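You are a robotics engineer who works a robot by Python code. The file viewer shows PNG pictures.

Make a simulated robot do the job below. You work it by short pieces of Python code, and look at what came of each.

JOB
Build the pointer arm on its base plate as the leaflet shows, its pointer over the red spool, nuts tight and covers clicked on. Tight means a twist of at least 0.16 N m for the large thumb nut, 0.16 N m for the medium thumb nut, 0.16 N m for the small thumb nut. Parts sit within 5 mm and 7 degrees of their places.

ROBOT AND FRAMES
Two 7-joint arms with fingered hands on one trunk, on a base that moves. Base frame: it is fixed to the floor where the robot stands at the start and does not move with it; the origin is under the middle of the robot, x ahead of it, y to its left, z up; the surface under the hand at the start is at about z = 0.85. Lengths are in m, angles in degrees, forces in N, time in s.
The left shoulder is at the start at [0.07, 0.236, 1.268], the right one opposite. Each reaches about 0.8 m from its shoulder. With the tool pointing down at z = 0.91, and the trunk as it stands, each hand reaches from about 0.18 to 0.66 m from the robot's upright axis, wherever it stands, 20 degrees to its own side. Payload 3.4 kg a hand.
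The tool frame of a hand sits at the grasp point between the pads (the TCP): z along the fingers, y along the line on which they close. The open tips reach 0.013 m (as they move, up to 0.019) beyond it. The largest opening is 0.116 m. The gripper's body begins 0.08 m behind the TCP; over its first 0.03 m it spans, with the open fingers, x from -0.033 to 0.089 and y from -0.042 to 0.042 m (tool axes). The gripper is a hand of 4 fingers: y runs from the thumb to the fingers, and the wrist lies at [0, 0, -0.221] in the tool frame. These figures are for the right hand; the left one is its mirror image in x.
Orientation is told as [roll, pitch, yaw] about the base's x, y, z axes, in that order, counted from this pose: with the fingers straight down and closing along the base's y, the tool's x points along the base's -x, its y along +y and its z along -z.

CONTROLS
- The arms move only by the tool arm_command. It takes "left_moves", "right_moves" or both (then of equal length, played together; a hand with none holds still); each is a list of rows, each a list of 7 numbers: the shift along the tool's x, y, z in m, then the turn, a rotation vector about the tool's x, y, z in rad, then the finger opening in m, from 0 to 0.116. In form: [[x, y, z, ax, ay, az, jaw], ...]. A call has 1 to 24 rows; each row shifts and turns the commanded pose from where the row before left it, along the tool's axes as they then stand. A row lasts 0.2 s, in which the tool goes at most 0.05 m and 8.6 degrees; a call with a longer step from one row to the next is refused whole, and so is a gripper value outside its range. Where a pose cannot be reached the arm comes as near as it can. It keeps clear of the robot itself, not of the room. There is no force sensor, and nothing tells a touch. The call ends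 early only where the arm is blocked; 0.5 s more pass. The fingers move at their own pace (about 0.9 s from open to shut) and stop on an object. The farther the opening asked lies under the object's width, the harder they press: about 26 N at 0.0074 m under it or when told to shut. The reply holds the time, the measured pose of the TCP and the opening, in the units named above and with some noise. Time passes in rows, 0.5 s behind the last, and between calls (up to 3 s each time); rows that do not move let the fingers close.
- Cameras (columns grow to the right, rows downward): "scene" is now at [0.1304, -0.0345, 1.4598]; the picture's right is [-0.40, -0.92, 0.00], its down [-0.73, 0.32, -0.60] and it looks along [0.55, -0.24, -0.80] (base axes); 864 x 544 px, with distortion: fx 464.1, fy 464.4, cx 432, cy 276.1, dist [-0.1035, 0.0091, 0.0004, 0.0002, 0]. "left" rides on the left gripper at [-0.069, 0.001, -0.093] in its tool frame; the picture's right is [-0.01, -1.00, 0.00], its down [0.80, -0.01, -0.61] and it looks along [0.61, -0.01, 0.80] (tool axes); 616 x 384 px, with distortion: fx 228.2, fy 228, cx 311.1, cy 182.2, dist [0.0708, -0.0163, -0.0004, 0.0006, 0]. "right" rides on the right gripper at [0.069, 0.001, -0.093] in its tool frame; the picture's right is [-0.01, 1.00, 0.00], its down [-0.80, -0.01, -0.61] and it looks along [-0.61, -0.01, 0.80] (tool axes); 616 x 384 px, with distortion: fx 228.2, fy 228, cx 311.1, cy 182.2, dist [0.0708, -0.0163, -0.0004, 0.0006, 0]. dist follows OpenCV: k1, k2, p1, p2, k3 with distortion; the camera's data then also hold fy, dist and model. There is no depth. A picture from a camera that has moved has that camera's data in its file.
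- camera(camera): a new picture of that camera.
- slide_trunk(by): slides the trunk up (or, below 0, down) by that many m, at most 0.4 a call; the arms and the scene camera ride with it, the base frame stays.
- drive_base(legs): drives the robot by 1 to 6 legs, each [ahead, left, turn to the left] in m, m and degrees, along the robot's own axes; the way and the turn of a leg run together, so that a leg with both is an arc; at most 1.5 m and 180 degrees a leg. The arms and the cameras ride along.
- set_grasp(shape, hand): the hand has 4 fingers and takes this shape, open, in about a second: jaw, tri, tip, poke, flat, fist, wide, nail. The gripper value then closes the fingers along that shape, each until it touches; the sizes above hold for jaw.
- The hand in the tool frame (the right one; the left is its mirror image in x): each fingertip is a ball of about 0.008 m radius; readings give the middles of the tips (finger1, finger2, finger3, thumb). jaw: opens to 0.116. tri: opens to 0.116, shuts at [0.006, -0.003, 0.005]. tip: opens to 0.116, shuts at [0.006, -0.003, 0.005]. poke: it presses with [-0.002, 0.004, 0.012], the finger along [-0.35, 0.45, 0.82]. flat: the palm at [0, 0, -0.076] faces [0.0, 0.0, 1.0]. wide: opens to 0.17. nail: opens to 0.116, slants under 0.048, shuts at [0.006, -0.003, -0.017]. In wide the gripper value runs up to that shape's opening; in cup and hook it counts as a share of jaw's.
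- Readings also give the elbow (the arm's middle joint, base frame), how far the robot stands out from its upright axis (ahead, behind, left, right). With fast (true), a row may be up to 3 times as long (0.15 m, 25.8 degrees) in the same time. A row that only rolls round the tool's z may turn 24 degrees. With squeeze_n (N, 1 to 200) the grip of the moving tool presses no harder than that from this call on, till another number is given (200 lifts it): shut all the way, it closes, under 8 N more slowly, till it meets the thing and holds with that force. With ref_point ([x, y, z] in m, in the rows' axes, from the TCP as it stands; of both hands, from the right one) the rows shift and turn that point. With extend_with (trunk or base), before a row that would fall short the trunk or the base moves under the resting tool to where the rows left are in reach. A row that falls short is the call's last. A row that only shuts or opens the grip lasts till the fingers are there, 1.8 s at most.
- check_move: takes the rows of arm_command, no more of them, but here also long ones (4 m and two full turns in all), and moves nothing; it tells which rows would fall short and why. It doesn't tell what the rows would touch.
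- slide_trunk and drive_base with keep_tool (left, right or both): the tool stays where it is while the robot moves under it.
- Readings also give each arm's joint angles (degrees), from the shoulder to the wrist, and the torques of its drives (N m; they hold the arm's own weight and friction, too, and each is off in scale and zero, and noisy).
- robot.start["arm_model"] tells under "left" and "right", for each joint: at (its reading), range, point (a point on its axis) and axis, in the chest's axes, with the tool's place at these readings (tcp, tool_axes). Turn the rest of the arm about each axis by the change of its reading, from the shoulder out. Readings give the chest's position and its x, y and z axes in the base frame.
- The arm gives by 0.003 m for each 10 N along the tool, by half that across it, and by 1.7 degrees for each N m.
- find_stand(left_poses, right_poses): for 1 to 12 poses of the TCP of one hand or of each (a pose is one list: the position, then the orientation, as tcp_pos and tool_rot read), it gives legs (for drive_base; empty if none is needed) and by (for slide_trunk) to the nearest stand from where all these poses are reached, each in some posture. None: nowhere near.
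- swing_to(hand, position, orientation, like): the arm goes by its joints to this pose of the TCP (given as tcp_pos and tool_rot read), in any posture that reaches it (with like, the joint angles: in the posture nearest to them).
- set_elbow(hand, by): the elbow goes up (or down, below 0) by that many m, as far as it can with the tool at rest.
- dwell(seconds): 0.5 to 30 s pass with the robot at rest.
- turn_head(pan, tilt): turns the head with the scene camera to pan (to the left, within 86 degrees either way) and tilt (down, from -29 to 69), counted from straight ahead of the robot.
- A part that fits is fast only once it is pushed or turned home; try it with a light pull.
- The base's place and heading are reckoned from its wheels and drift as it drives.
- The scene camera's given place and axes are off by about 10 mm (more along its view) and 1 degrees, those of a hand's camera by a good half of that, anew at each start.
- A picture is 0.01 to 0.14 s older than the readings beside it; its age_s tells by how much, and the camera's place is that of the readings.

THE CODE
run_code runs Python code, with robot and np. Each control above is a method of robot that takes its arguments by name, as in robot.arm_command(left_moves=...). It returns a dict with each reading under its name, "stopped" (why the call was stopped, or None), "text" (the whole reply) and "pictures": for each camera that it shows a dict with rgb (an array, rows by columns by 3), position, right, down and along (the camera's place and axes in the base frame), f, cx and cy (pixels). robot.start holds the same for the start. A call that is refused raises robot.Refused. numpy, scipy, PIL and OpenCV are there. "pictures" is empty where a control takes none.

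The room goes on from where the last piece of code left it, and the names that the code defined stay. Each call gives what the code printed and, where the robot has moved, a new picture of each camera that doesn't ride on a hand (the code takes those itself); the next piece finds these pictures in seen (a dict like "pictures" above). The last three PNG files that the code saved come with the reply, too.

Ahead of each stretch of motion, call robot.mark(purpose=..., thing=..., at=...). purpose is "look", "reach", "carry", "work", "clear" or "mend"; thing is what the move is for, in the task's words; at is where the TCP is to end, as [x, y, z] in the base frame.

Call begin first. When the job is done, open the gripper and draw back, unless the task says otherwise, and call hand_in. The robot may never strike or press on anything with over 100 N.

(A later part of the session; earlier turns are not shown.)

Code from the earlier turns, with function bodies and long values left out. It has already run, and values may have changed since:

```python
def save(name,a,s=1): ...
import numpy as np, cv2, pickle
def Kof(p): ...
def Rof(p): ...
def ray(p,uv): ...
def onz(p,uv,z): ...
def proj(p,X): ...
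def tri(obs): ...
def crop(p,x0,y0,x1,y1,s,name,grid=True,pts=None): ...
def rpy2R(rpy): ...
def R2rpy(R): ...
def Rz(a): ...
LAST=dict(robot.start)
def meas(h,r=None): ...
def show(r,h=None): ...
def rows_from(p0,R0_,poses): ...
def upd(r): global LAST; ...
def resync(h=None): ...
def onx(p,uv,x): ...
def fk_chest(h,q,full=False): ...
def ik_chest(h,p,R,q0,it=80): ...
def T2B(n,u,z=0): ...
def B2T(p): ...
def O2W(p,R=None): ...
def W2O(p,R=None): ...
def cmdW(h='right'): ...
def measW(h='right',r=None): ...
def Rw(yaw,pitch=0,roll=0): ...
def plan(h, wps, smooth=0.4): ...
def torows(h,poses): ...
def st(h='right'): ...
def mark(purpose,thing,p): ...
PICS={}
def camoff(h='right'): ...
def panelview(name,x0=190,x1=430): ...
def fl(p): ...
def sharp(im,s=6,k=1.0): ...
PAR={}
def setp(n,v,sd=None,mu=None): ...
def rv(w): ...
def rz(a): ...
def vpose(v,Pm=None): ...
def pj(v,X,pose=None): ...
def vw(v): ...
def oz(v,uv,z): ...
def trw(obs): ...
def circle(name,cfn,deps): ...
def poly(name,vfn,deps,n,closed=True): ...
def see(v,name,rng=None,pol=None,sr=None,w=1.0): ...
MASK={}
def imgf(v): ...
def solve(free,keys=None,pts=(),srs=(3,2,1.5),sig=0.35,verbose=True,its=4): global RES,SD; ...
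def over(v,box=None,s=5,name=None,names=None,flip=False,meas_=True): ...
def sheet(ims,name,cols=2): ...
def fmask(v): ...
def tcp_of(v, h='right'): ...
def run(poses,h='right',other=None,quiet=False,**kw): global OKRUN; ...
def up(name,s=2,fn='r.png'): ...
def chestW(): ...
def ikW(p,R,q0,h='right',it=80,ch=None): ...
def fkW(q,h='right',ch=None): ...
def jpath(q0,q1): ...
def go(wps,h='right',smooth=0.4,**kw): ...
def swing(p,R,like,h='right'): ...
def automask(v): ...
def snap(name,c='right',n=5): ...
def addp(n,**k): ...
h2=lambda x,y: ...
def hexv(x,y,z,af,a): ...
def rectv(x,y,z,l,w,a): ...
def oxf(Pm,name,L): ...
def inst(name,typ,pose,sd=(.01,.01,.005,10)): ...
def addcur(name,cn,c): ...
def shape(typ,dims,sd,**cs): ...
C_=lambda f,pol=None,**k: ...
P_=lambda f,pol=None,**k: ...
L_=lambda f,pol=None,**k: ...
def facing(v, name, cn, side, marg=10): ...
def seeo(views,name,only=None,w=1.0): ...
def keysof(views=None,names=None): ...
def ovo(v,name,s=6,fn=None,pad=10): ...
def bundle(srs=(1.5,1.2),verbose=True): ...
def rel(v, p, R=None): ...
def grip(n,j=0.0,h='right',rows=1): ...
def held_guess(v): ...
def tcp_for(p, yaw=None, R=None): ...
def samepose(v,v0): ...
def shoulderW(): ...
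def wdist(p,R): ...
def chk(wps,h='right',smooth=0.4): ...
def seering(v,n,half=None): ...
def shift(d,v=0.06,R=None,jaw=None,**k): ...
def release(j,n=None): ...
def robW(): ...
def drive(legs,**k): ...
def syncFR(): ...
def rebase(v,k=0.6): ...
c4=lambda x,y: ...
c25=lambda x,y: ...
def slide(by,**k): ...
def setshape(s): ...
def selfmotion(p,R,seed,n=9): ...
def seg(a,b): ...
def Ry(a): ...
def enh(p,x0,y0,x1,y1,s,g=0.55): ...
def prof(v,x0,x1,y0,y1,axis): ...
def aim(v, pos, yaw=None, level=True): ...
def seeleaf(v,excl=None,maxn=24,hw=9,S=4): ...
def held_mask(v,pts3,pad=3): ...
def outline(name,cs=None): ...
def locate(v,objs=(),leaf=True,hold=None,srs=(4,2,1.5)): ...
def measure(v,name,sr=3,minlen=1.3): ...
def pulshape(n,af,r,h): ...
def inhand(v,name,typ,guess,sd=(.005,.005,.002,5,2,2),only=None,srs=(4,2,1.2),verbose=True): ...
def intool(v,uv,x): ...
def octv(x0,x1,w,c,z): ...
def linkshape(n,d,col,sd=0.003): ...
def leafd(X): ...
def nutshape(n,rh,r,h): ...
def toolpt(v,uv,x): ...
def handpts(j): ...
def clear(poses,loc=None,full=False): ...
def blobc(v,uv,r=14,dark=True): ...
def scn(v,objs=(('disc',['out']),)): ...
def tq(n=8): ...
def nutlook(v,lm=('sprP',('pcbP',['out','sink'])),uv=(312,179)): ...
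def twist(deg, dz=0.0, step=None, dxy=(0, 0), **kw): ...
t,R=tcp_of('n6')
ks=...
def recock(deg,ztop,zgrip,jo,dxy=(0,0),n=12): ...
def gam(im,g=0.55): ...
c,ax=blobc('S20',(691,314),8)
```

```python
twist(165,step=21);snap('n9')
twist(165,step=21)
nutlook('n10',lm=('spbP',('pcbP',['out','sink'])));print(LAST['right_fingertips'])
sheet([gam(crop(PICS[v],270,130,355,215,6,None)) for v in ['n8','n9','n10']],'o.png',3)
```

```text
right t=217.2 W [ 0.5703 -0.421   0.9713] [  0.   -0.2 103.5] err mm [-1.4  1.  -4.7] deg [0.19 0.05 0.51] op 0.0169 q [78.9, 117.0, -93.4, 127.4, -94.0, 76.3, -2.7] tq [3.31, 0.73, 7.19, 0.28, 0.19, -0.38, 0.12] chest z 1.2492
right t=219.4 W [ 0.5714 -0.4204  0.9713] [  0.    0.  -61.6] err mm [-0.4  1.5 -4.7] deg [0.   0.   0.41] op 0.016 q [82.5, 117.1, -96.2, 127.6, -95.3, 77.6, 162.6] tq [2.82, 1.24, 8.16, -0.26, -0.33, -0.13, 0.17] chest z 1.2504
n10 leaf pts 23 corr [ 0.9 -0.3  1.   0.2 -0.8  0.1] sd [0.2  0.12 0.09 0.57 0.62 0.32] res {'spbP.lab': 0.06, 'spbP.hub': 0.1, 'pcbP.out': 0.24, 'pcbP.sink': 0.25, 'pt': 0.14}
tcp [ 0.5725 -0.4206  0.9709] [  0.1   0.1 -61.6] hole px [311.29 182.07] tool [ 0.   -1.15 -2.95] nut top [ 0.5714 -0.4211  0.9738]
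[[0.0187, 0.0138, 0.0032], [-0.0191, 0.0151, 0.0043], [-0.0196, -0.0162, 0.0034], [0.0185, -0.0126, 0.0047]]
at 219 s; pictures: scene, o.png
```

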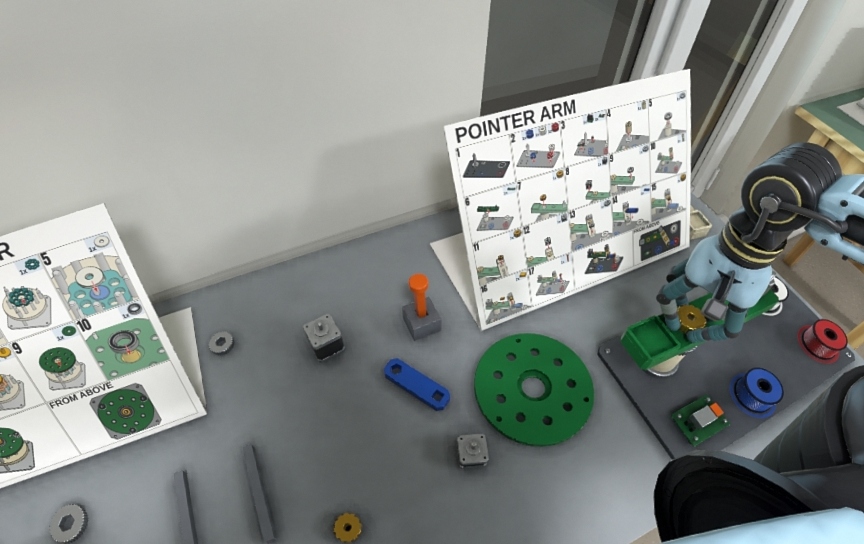

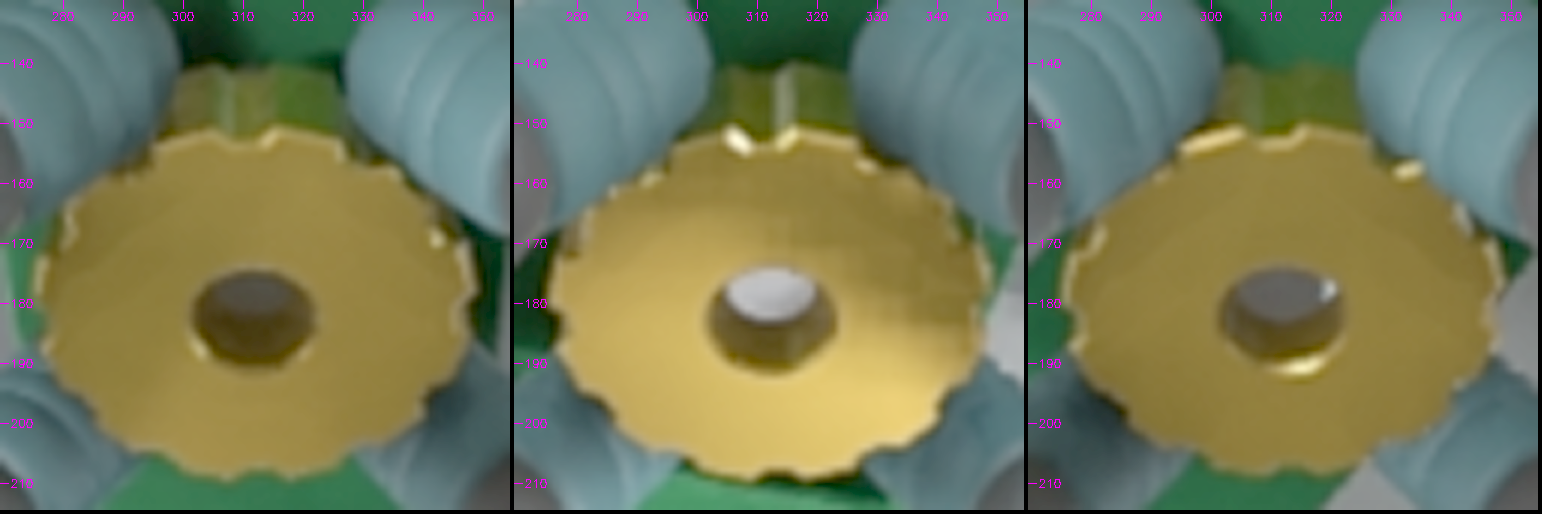

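```python
recock(330,0.981,0.976,0.030)
snap('n11')
twist(165,step=21);snap('n12')
if LAST['right_joint torques'][6]<0.28:
    twist(165,step=21)
nutlook('n13',lm=('spbP',('pcbP',['out','sink'])));print(LAST['right_fingertips'])
sheet([gam(crop(PICS[v],270,130,355,215,6,None)) for v in ['n11','n12','n13']],'o.png',3)
```

```text
right t=223.4 W [ 0.5713 -0.4216  0.9729] [  0.    0.3 -91.9] err mm [-0.5  0.3 -3.1] deg [ 0.3  -0.01  0.11] op 0.0297 q [77.5, 117.0, -92.4, 127.3, -93.5, 75.6, -167.5] tq [1.84, 1.22, 5.52, -0.28, 0.13, 0.13, 0.05] chest z 1.2506
right t=224.5 W [ 0.5709 -0.4214  0.9724] [  0.    0.3 -92. ] err mm [-0.8  0.6 -3.6] deg [ 0.3  -0.01  0.01] op 0.0197 q [77.4, 116.9, -92.5, 127.2, -93.5, 75.6, -167.3] tq [1.66, 1.51, 6.16, -0.47, 0.1, 0.15, 0.03] chest z 1.2506
 tips [[0.0191, 0.0169, 0.004], [-0.0192, 0.0148, 0.0042], [-0.0193, -0.0156, 0.0033], [0.0193, -0.0155, 0.0033]]
right t=226.8 W [ 0.5705 -0.4216  0.9721] [ -0.1  -0.3 103.3] err mm [-1.3  0.3 -3.9] deg [ 0.31 -0.03  0.31] op 0.0183 q [79.9, 117.1, -94.1, 127.4, -94.2, 76.6, -2.7] tq [3.13, 1.85, 7.41, -0.25, 0.01, -0.26, 0.12] chest z 1.2506
right t=229.0 W [ 0.5702 -0.4211  0.9713] [  0.4   0.1 -61.6] err mm [-1.6  0.8 -4.7] deg [ 0.28 -0.31  0.41] op 0.0171 q [83.5, 117.4, -97.0, 127.5, -95.2, 77.7, 162.1] tq [2.48, 1.48, 6.93, -0.54, 0.02, -0.03, 0.14] chest z 1.2521
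n13 leaf pts 23 corr [ 0.3 -0.4  0.5  1.  -0.9 -1.4] sd [0.19 0.12 0.09 0.56 0.58 0.31] res {'spbP.lab': 0.06, 'spbP.hub': 0.14, 'pcbP.out': 0.47, 'pcbP.sink': 0.22, 'pt': 0.14}
tcp [ 0.5727 -0.4207  0.9717] [  0.4   0.3 -61.6] hole px [311.91 179.62] tool [ 0.   -0.84 -0.83] nut top [ 0.5719 -0.4211  0.9725]
[[0.0185, 0.0153, 0.0037], [-0.0192, 0.0148, 0.0042], [-0.0193, -0.0156, 0.0033], [0.0194, -0.015, 0.0042]]
at 229 s; pictures: scene, o.png
```

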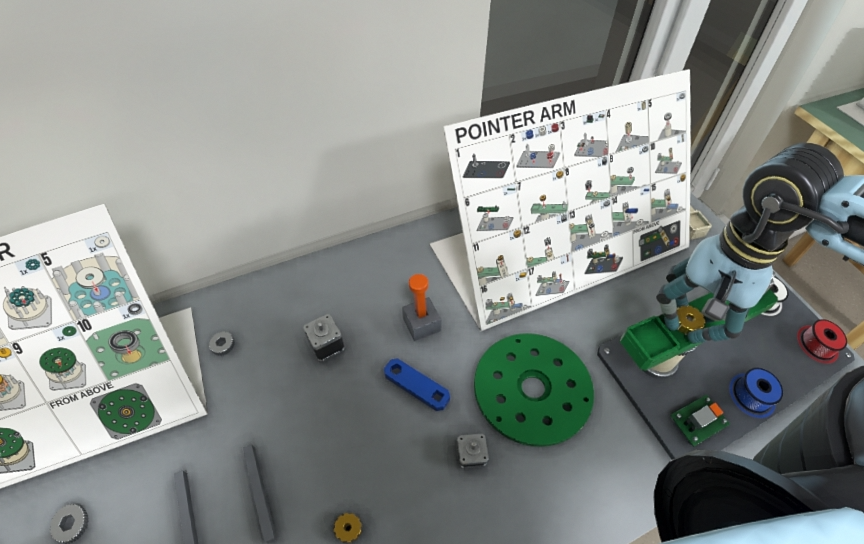

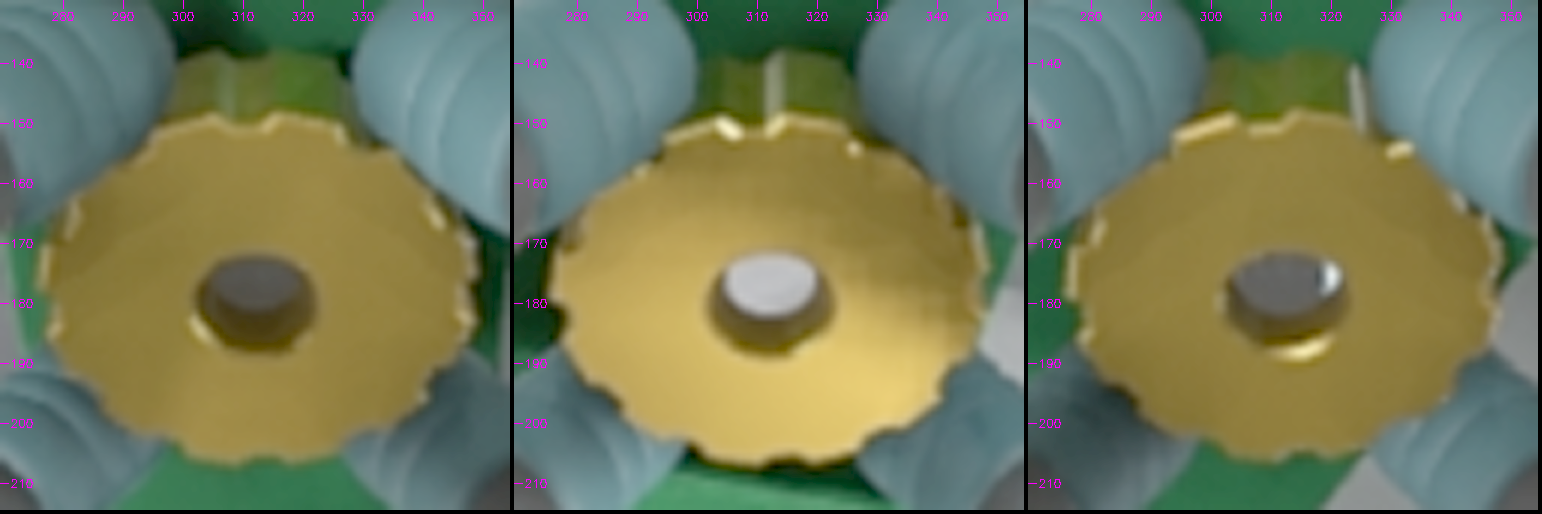

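```python
recock(330,0.981,0.975,0.030)
snap('n14');vs=['n14']
for i in range(3):
    twist(110,step=18.4);v='n%d'%(15+i);snap(v);vs.append(v)
    if LAST['right_joint torques'][6]>0.27 or not OKRUN:break
print(LAST['right_fingertips'])
sheet([gam(crop(PICS[v],270,130,355,215,6,None)) for v in vs],'o.png',2)
```

```text
right t=233.1 W [ 0.5707 -0.4214  0.9713] [  0.1   0.2 -91.7] err mm [-1.   0.5 -3.7] deg [ 0.2  -0.11  0.31] op 0.0318 q [78.6, 116.7, -93.8, 127.1, -94.2, 75.6, -167.5] tq [1.87, 1.2, 5.27, -0.32, 0.07, 0.14, 0.06] chest z 1.2537
right t=234.4 W [ 0.5718 -0.4211  0.972 ] [  0.1   0.2 -91.8] err mm [ 0.1  0.8 -3. ] deg [ 0.2  -0.11  0.21] op 0.0192 q [78.6, 116.6, -93.9, 127.1, -94.3, 75.5, -167.3] tq [1.81, 1.23, 6.42, -0.31, -0.06, 0.01, 0.09] chest z 1.2536
 tips [[0.0192, 0.0153, 0.0034], [-0.0188, 0.0149, 0.0034], [-0.019, -0.016, 0.0038], [0.0189, -0.0143, 0.0033]]
right t=236.3 W [ 0.5709 -0.4226  0.9705] [ -0.2   0.2 158.3] err mm [-0.8 -0.7 -4.5] deg [ 0.11 -0.26  0.31] op 0.0185 q [79.9, 117.1, -94.7, 127.4, -94.6, 76.0, -57.5] tq [2.88, 1.81, 7.03, -0.21, -0.15, -0.27, 0.13] chest z 1.2516
right t=238.1 W [ 0.5707 -0.4223  0.9704] [ 0.1 -0.1 48.4] err mm [-1.1 -0.4 -4.6] deg [0.14 0.01 0.41] op 0.0185 q [80.5, 117.1, -94.8, 127.5, -94.6, 76.7, 52.4] tq [2.12, 0.97, 7.08, -0.4, -0.02, -0.15, 0.25] chest z 1.2499
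right t=240.0 W [ 0.571  -0.4221  0.97  ] [  0.2   0.3 -61.6] err mm [-0.7 -0.1 -5. ] deg [ 0.36 -0.03  0.41] op 0.0177 q [85.1, 117.3, -98.5, 127.3, -95.9, 78.3, 162.1] tq [2.71, 1.51, 7.01, -0.79, -0.15, 0.17, 0.19] chest z 1.2515
[[0.0193, 0.0139, 0.0036], [-0.0192, 0.0146, 0.0046], [-0.019, -0.0142, 0.004], [0.0195, -0.0145, 0.0039]]
at 240 s; pictures: scene, o.png
```

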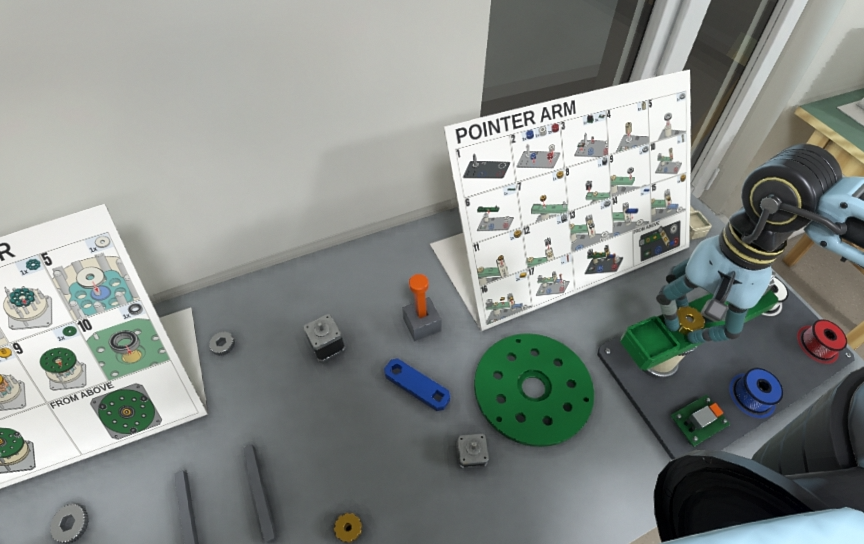

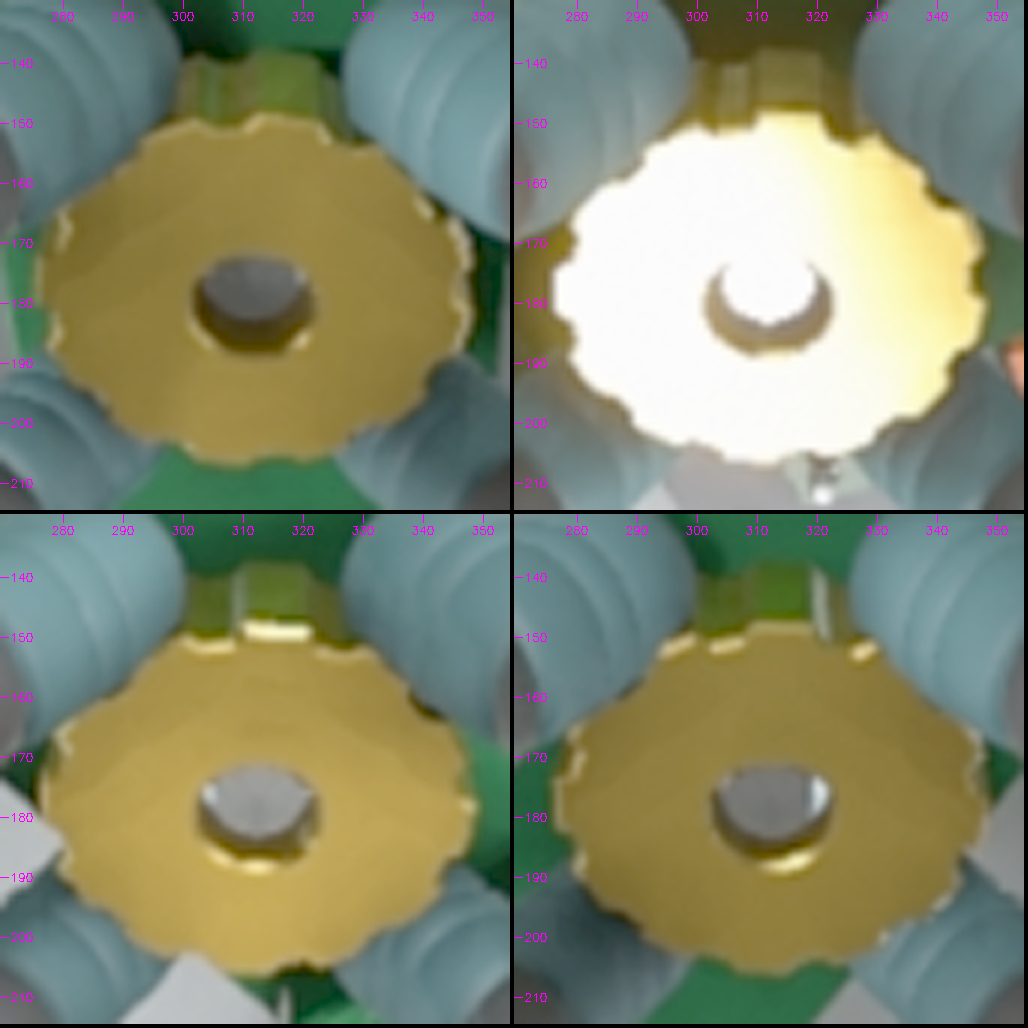

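```python
locate('n17',['spbP',('pcbP',['out','sink'])]);t,R=tcp_of('n17');print(t,t+R@toolpt('n17',(312.5,179.3),0))
scn('S21')
for v in ['n7','n13','n17']:
    ks=seeo(v,'armP',['pko','pki']);solve(['o_armP'],keys=ks,srs=(3,2))
ks=seeo('S21','armP',['top','bot','pko','pki'])+seeo('n17','armP',['pko','pki']);solve(['o_armP'],keys=ks,srs=(3,2))
sheet([gam(crop(PICS['S21'],650,280,740,360,10,None))],'o.png')
```

```text
n17 leaf pts 22 corr [ 1.5  0.8 -1.2  1.2 -1.6  0. ] sd [0.2  0.13 0.09 0.64 0.65 0.32] res {'spbP.lab': 0.09, 'spbP.hub': 0.17, 'pcbP.out': 0.7, 'pcbP.sink': 0.2, 'pt': 0.11}
[ 0.5725 -0.421   0.9704] [ 0.572  -0.4212  0.971 ]
med|r| {'n7': 0.25}
o_armP [  0.5713  -0.4209   0.9573 -90.4776   0.5351   0.1705] sd [0.0002 0.     0.0004 0.1687 0.3684 0.2999]
med|r| {'n13': 0.24}
o_armP [  0.5719  -0.4204   0.9561 -91.093    0.3234   0.4505] sd [0.0002 0.     0.0004 0.1754 0.3688 0.3013]
med|r| {'n17': 0.23}
o_armP [  0.5717  -0.4205   0.9561 -91.3736   0.3687   0.3709] sd [0.0002 0.     0.0004 0.1737 0.3685 0.2898]
med|r| {'S21': 0.28, 'n17': 0.26}
o_armP [  0.5718  -0.4205   0.9557 -91.3749   0.3058   0.0312] sd [0.0001 0.     0.0001 0.0651 0.0684 0.2184]
at 240 s; pictures: o.png
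```

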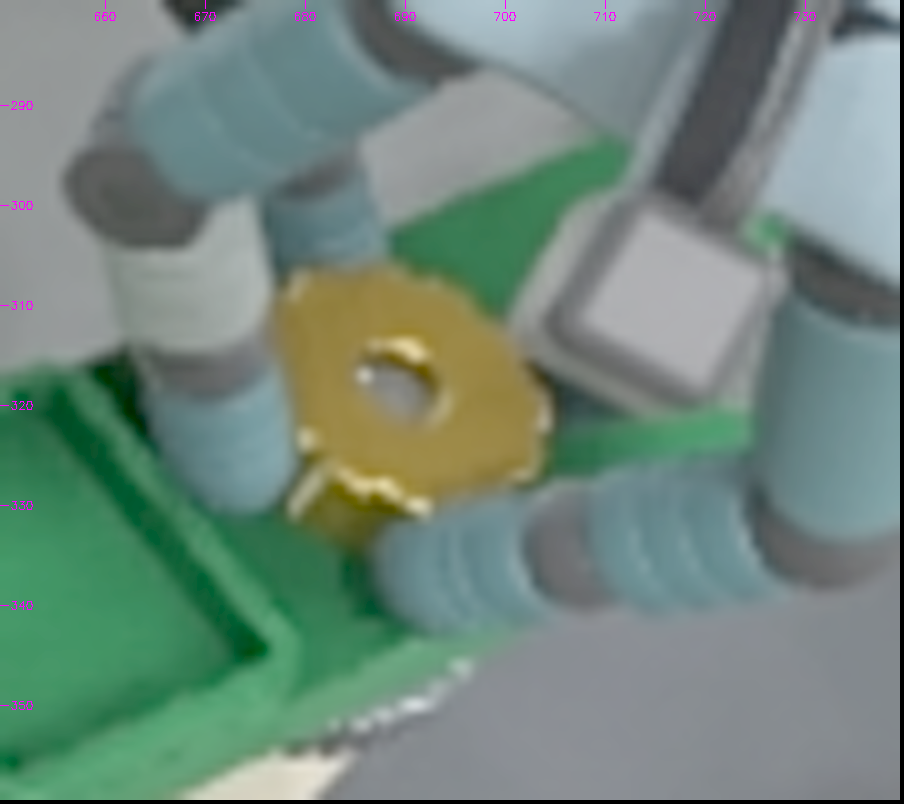

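```python
recock(330,0.981,0.9742,0.030)
snap('n18');vs=['n18']
for i in range(6):
    twist(55,step=14);v='n%d'%(19+i);snap(v);vs.append(v)
    if LAST['right_joint torques'][6]>0.27 or not OKRUN:break
print(LAST['right_fingertips'])
sheet([gam(crop(PICS[v],270,130,355,215,6,None),0.7) for v in vs],'o.png',3)
```

```text
right t=244.1 W [ 0.5715 -0.4206  0.9713] [  0.    0.3 -91.6] err mm [-0.2  1.4 -2.9] deg [ 0.3  -0.01  0.41] op 0.0296 q [76.8, 116.9, -92.1, 127.3, -93.4, 75.3, -167.6] tq [1.23, 1.49, 5.77, -0.13, 0.11, 0.08, 0.07] chest z 1.25
right t=245.3 W [ 0.5724 -0.4218  0.9703] [  0.1   0.3 -91.7] err mm [ 0.7  0.1 -3.9] deg [ 0.3  -0.11  0.31] op 0.0161 q [76.8, 116.9, -92.2, 127.2, -93.5, 75.1, -167.7] tq [1.07, 2.25, 5.75, 0.06, 0.07, 0.22, 0.11] chest z 1.25
 tips [[0.0188, 0.0146, 0.0036], [-0.0195, 0.0149, 0.0048], [-0.0197, -0.0163, 0.0038], [0.0188, -0.0153, 0.0042]]
right t=246.8 W [ 0.572  -0.4221  0.9701] [   0.1    0.1 -146.6] err mm [ 0.3 -0.2 -4.1] deg [-0.03 -0.14  0.41] op 0.0165 q [78.8, 116.9, -94.1, 127.4, -94.7, 75.6, -112.4] tq [2.08, 1.65, 7.21, -0.41, 0.01, -0.01, 0.12] chest z 1.2519
right t=248.2 W [ 0.5706 -0.4208  0.9707] [  0.    0.2 158.5] err mm [-1.1  1.1 -3.5] deg [-0.07 -0.19  0.51] op 0.0165 q [80.9, 117.0, -96.0, 127.5, -95.5, 76.1, -57.4] tq [2.41, 1.54, 7.52, -0.46, -0.25, -0.28, 0.21] chest z 1.2538
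right t=249.6 W [ 0.5709 -0.4235  0.9703] [ -0.1  -0.3 103.8] err mm [-0.9 -1.6 -3.9] deg [ 0.32 -0.03  0.81] op 0.0149 q [81.4, 117.1, -95.7, 127.2, -94.9, 76.7, -3.3] tq [1.54, 1.61, 5.9, 1.21, 1.0, 0.03, 0.58] chest z 1.2508
[[0.0194, 0.0111, 0.0036], [-0.0183, 0.0161, 0.0053], [-0.0192, -0.016, 0.0042], [0.019, -0.0136, 0.0038]]
at 250 s; pictures: scene, o.png
```

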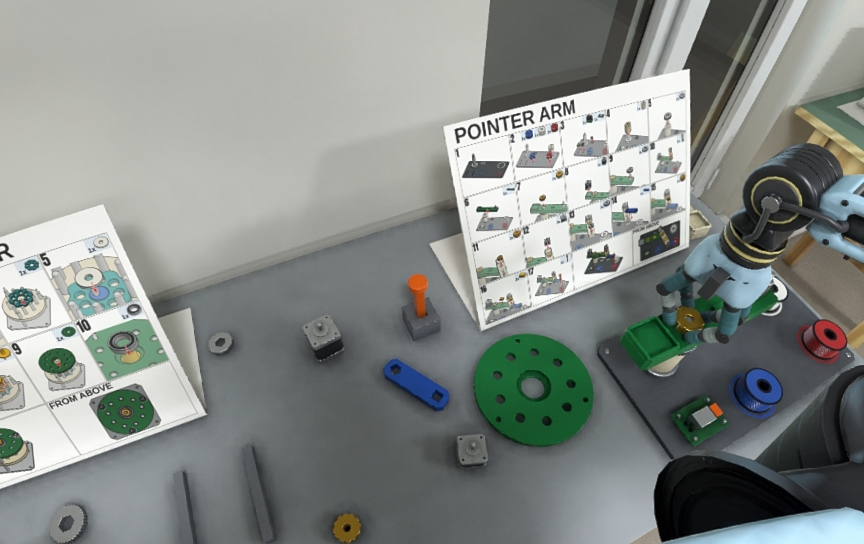

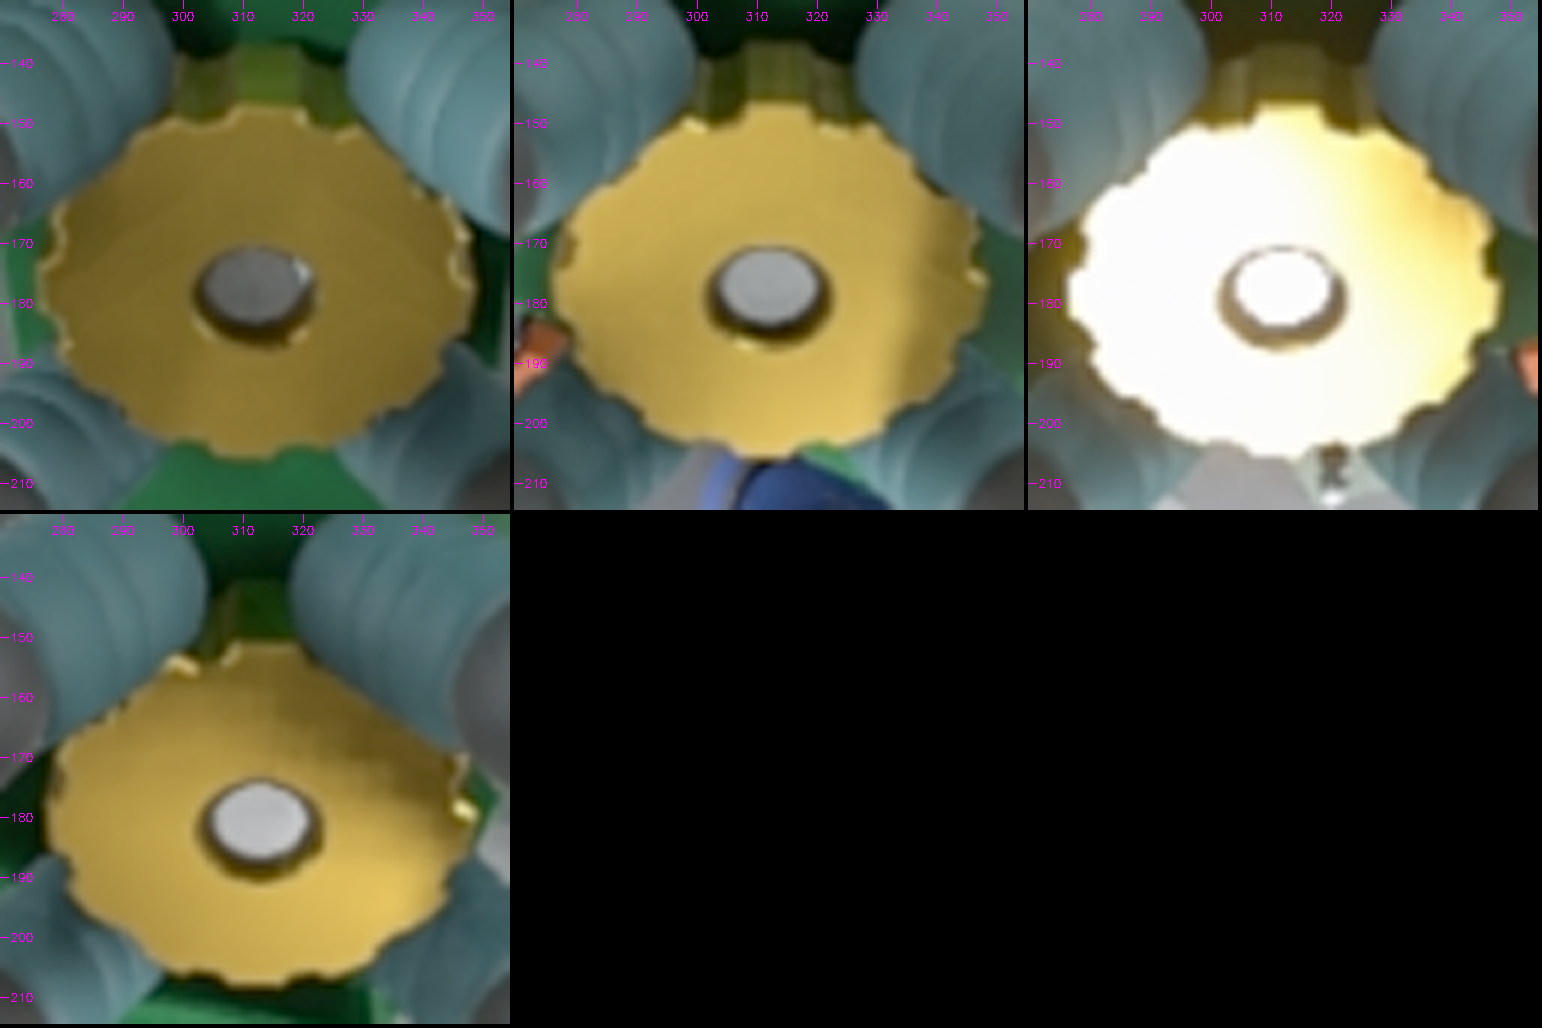

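```python
twist(12,step=6);snap('n22');print(LAST['right_fingertips'])
sheet([gam(crop(PICS[v],260,120,365,225,7,None),0.7) for v in ['n21','n22']],'o.png',3)
```

```text
right t=250.6 W [ 0.5713 -0.4262  0.9695] [ 0.1 -0.5 91.9] err mm [-0.5 -4.2 -4.7] deg [0.5  0.11 0.91] op 0.0135 q [80.8, 116.9, -95.2, 126.7, -94.4, 76.8, 8.3] tq [1.83, -0.02, 5.86, 1.82, 1.49, -0.25, 0.51] chest z 1.2519
[[0.0183, 0.0068, 0.0017], [-0.0188, 0.0186, 0.0051], [-0.0189, -0.0177, 0.0049], [0.019, -0.0084, 0.0028]]
at 251 s; pictures: scene, o.png
```

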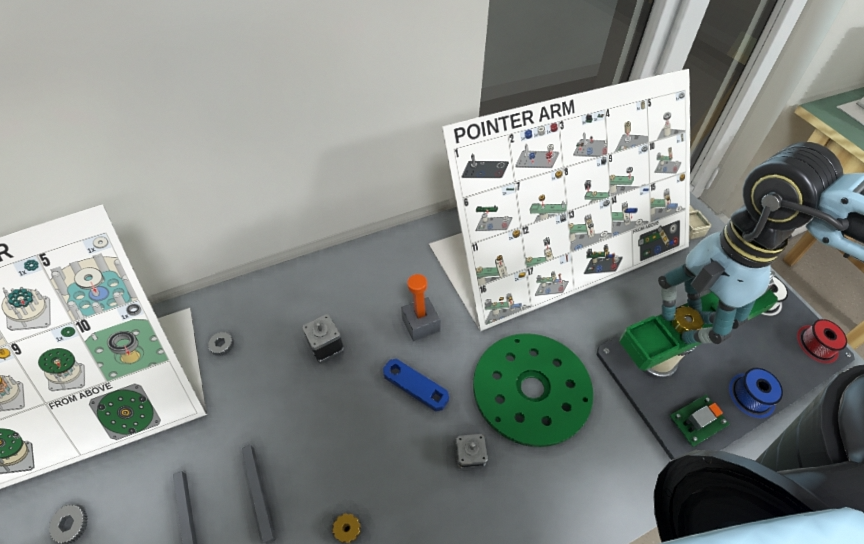

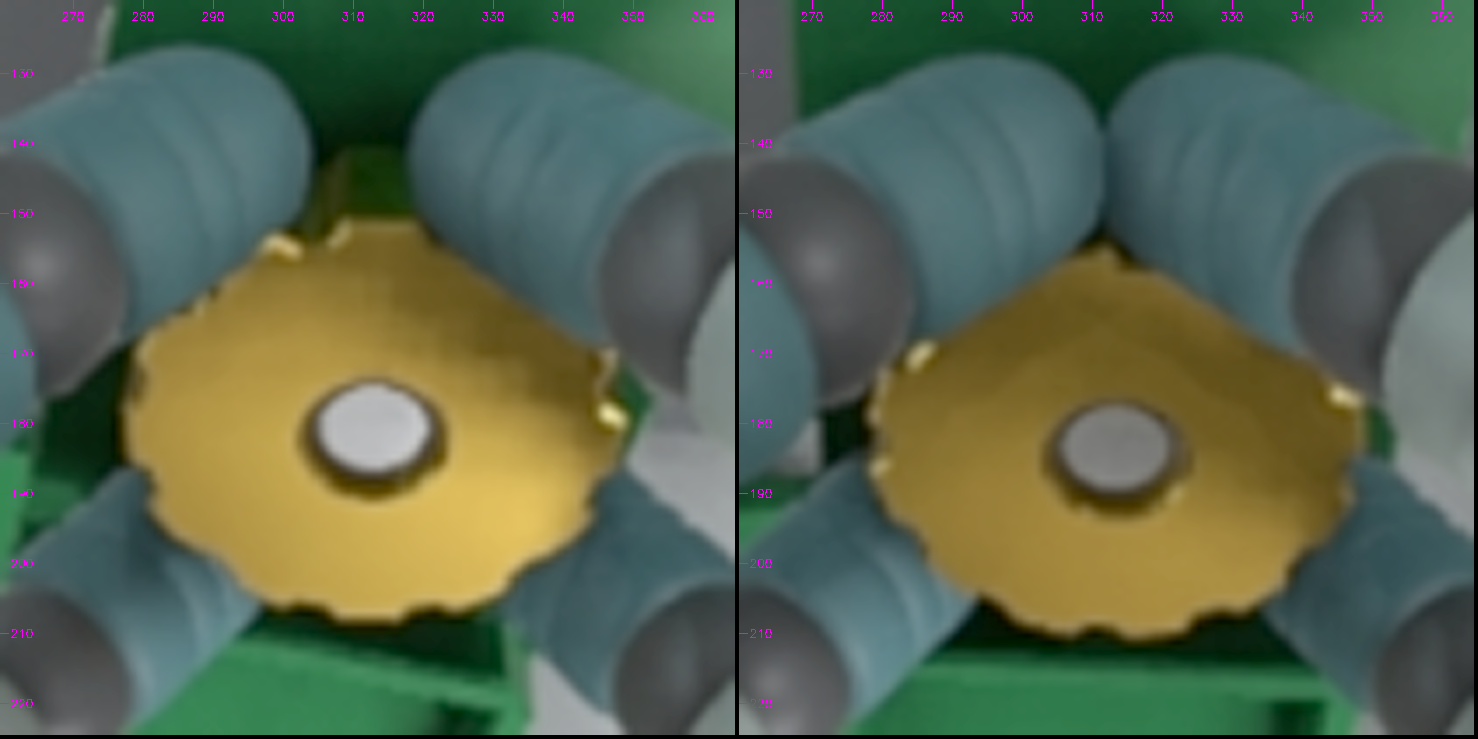

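```python
def views_of(X,n=9,rad=8,cams=('right',),fn='o.png',g=0.8):
    X=np.array(X);L=[]
    for v in PICS:
        if PICS[v]['cam'] not in cams:continue
        try:uv=pj(v,X)[0]
        except Exception as e:continue
        o,C=vpose(v);H,Wd=PICS[v]['rgb'].shape[:2]
        if 15<uv[0]<Wd-15 and 10<uv[1]<H-10 and not (v in MASK and MASK[v][int(uv[1]),int(uv[0])]) and not (PICS[v]['cam']=='right' and uv[1]>320):L.append((round(float(np.linalg.norm(o-X))*228/PICS[v]['f'],3),v,uv.round()))
    L.sort(key=lambda x:x[0]);print([(d,v) for d,v,uv in L]);ims=[]
    for d,v,uv in L[:n]:
        r=int(rad/d);im=gam(crop(PICS[v],uv[0]-r,uv[1]-r,uv[0]+r,uv[1]+r,max(2,int(220/r)),None),g);cv2.putText(im,v,(30,60),0,1,(255,0,0),2);ims.append(im)
    if ims:sheet(ims,fn,3)
views_of([0.80,0.005,0.88],9,12)
```

```text
[(0.127, 'a2'), (0.181, 'a1'), (0.186, 'v2'), (0.186, 'v3'), (0.258, 'v1'), (0.275, 'r0'), (0.326, 'w1'), (0.448, 'm1'), (0.559, 'g5'), (0.583, 'v4'), (0.689, 'R0')]
at 251 s; pictures: o.png
```

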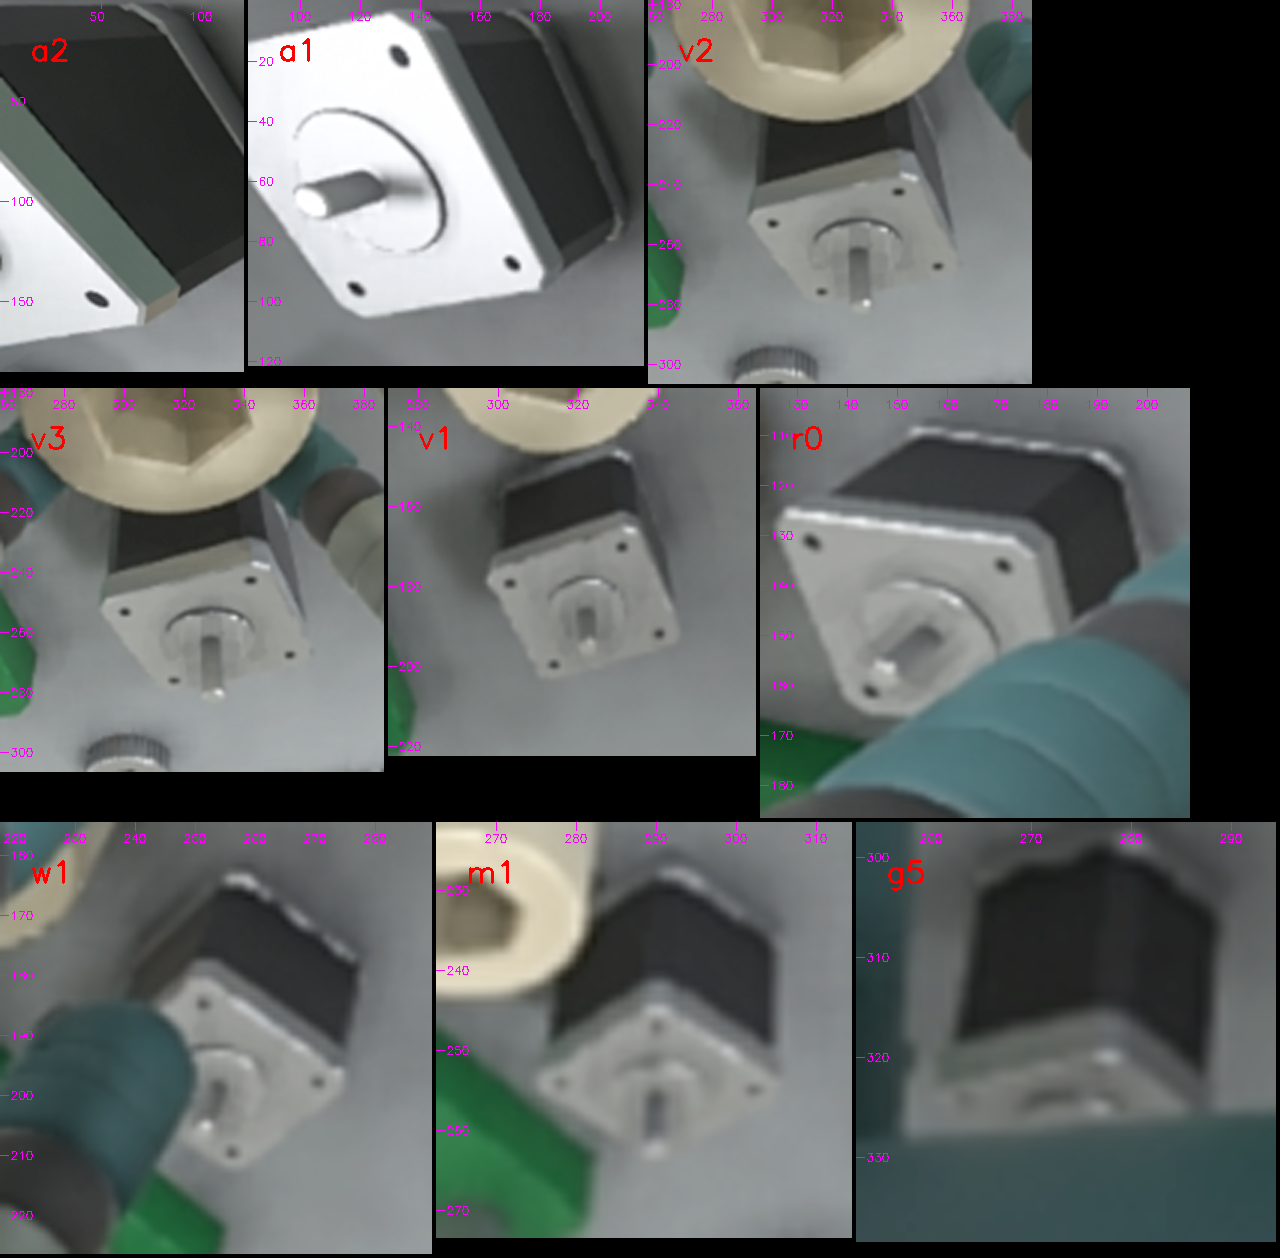

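```python
A=oz('a1',[h2(147,60),h2(267,37),h2(342,175),h2(238,192)],0.888);B=oz('v2',[(300.3,253),(342.3,242.5),(355.3,267.3),(316.6,276)],0.888);print(A,B)
c,_=trw([('a1',np.mean([h2(147,60),h2(342,175)],0)),('v2',(328,260))]);print(c)
def motshape(n,w,hs,h,c=0.003):
    cs={'h%d'%i:C_(lambda d,sx=sx,sy=sy:(sx*d[1],sy*d[1],0,d[4]),1) for i,(sx,sy) in enumerate([(1,1),(1,-1),(-1,-1),(-1,1)])}
    shape(n,[w,hs,h,c,.0014],[.002,.002,.004,.001,.0003],top=P_(lambda d:octv(-d[0]/2,d[0]/2,d[0],d[3],-.0003),None,side='far'),
      topn=P_(lambda d:octv(-d[0]/2,d[0]/2,d[0],d[3],-.0003),-1,side='near',opt=1),
      bot=P_(lambda d:octv(-d[0]/2,d[0]/2,d[0],d[3],-d[2]+.0005),None,side='near',opt=1),**cs)
motshape('motL',0.042,0.0155,0.04)
def fitholes(name,typ,obs,z0):
    # obs: {view:[uv..]} any order; finds pose from hole centres
    v0=list(obs)[0];best=None
    for z in np.arange(z0-.012,z0+.012,0.0005):
        Ps=[oz(v,obs[v],z) for v in obs];e=sum(np.linalg.norm(P[:,None]-Ps[0][None],axis=2).min(1).sum() for P in Ps[1:])
        if best is None or e<best[0]:best=(e,z,Ps[0])
    e,z,P=best;c=P.mean(0);a=np.degrees(np.angle(np.mean(((P[:,0]-c[0])+1j*(P[:,1]-c[1]))**4)))/4-45
    print('err',e,c,a,np.linalg.norm(P-c,axis=1)/2**.5);return c,a,np.linalg.norm(P-c,axis=1).mean()/2**.5
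c,a,hs=fitholes('motL','motL',{'a1':[h2(147,60),h2(267,37),h2(342,175),h2(238,192)],'v2':[(300.3,253),(342.3,242.5),(355.3,267.3),(316.6,276)]},0.888)
PAR['d_motL'][1]=hs
inst('motL','motL',[*c,a])
vs=['a1','v1','v2'];ks=seeo(vs,'motL')+seeo(['a1','v1'],'motL',['bot'])
solve(['o_motL','d_motL'],keys=ks,srs=(3,2,1.5))
sheet([ovo(v,'motL',4) for v in vs+['S14','a2']],'o.png',3)
```

```text
[[ 0.7729  0.0185  0.888 ]
 [ 0.8053  0.0227  0.888 ]
 [ 0.8094 -0.0097  0.888 ]
 [ 0.777  -0.014   0.888 ]] [[ 0.8177  0.0023  0.888 ]
 [ 0.7844 -0.0019  0.888 ]
 [ 0.7802  0.0312  0.888 ]
 [ 0.8135  0.0357  0.888 ]]
[0.7965 0.0062 0.8957]
err 0.0019429387900410508 [0.7968 0.0056 0.896 ] -82.6998132354027 [0.0154 0.0154 0.0154 0.0155]
med|r| {'a1': 0.24, 'v1': 0.23, 'v2': 0.26}
o_motL [  0.7968   0.0055   0.896  -82.5449] sd [0.     0.     0.     0.0674]
d_motL [0.0413 0.0155 0.0389 0.0035 0.0013] sd [0.0001 0.     0.0002 0.0001 0.    ]
at 251 s; pictures: o.png
```

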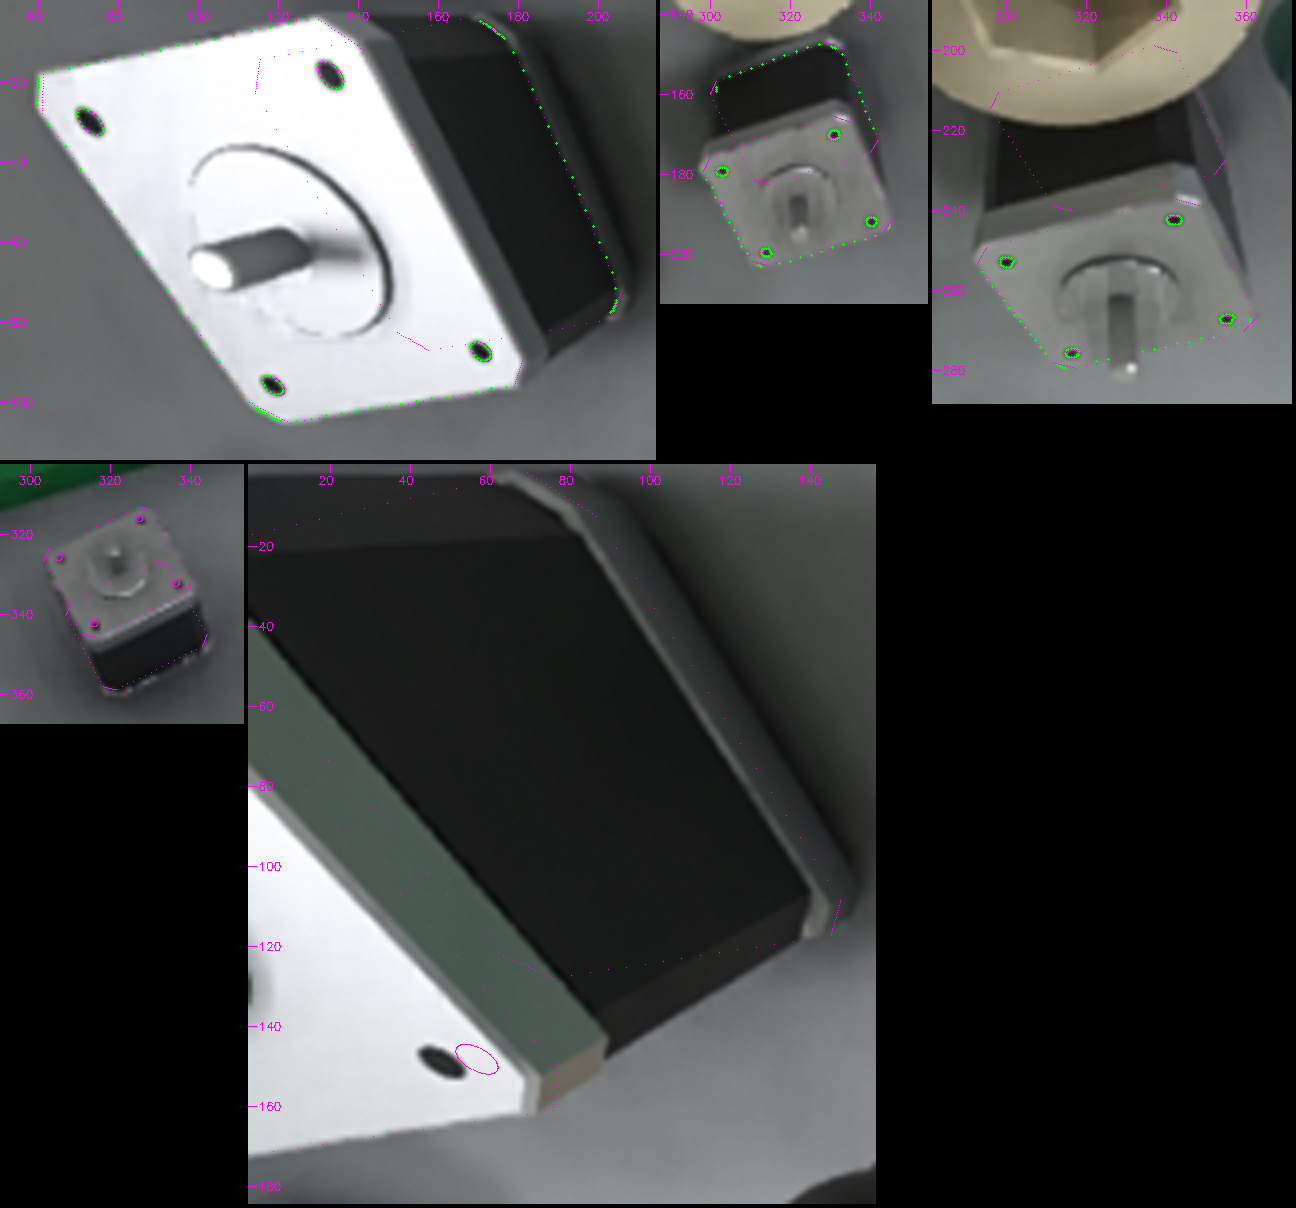

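```python
PAR['d_motL'][2]=0.0465;PAR['d_motL'][0]=0.0418
m=PAR['o_motL'];ym=m[3]+180;p0=cmdW()[0]
mark('clear','large thumb nut',p0+[0,0,.04])
release(0.036)
wps=[(p0+[0,0,0.035],None,0.04,0.12),([0.605,-0.37,1.03],Rw(93),0.05),([0.65,-0.22,1.035],Rw(94),0.055),([0.765,-0.025,1.02],Rw(ym),0.06),([m[0],m[1],0.975],Rw(ym),0.06,0.18),([m[0],m[1],0.94],Rw(ym),0.06,0.12)]
P=plan('right',wps);clear(P);assert chk(wps)
run(P[:3],quiet=True)
mark('reach','large motor',[m[0],m[1],0.886])
run(P[3:])
snap('m2');up('m2');scn('S22')
```

```text
min leaf 0.089 wall 0.126
right t=257.1 W [0.7946 0.0069 0.9412] [-0.2  0.1 97.5] err mm [-2.2  1.5  1.2] deg [-0.07 -0.21  0.06] op 0.0589 q [80.3, 19.1, -92.8, 82.8, -98.7, 82.8, 57.0] tq [13.19, 0.0, 6.35, 0.62, 0.12, 0.1, 0.06] chest z 1.2508
at 257 s; pictures: scene, r.png
```

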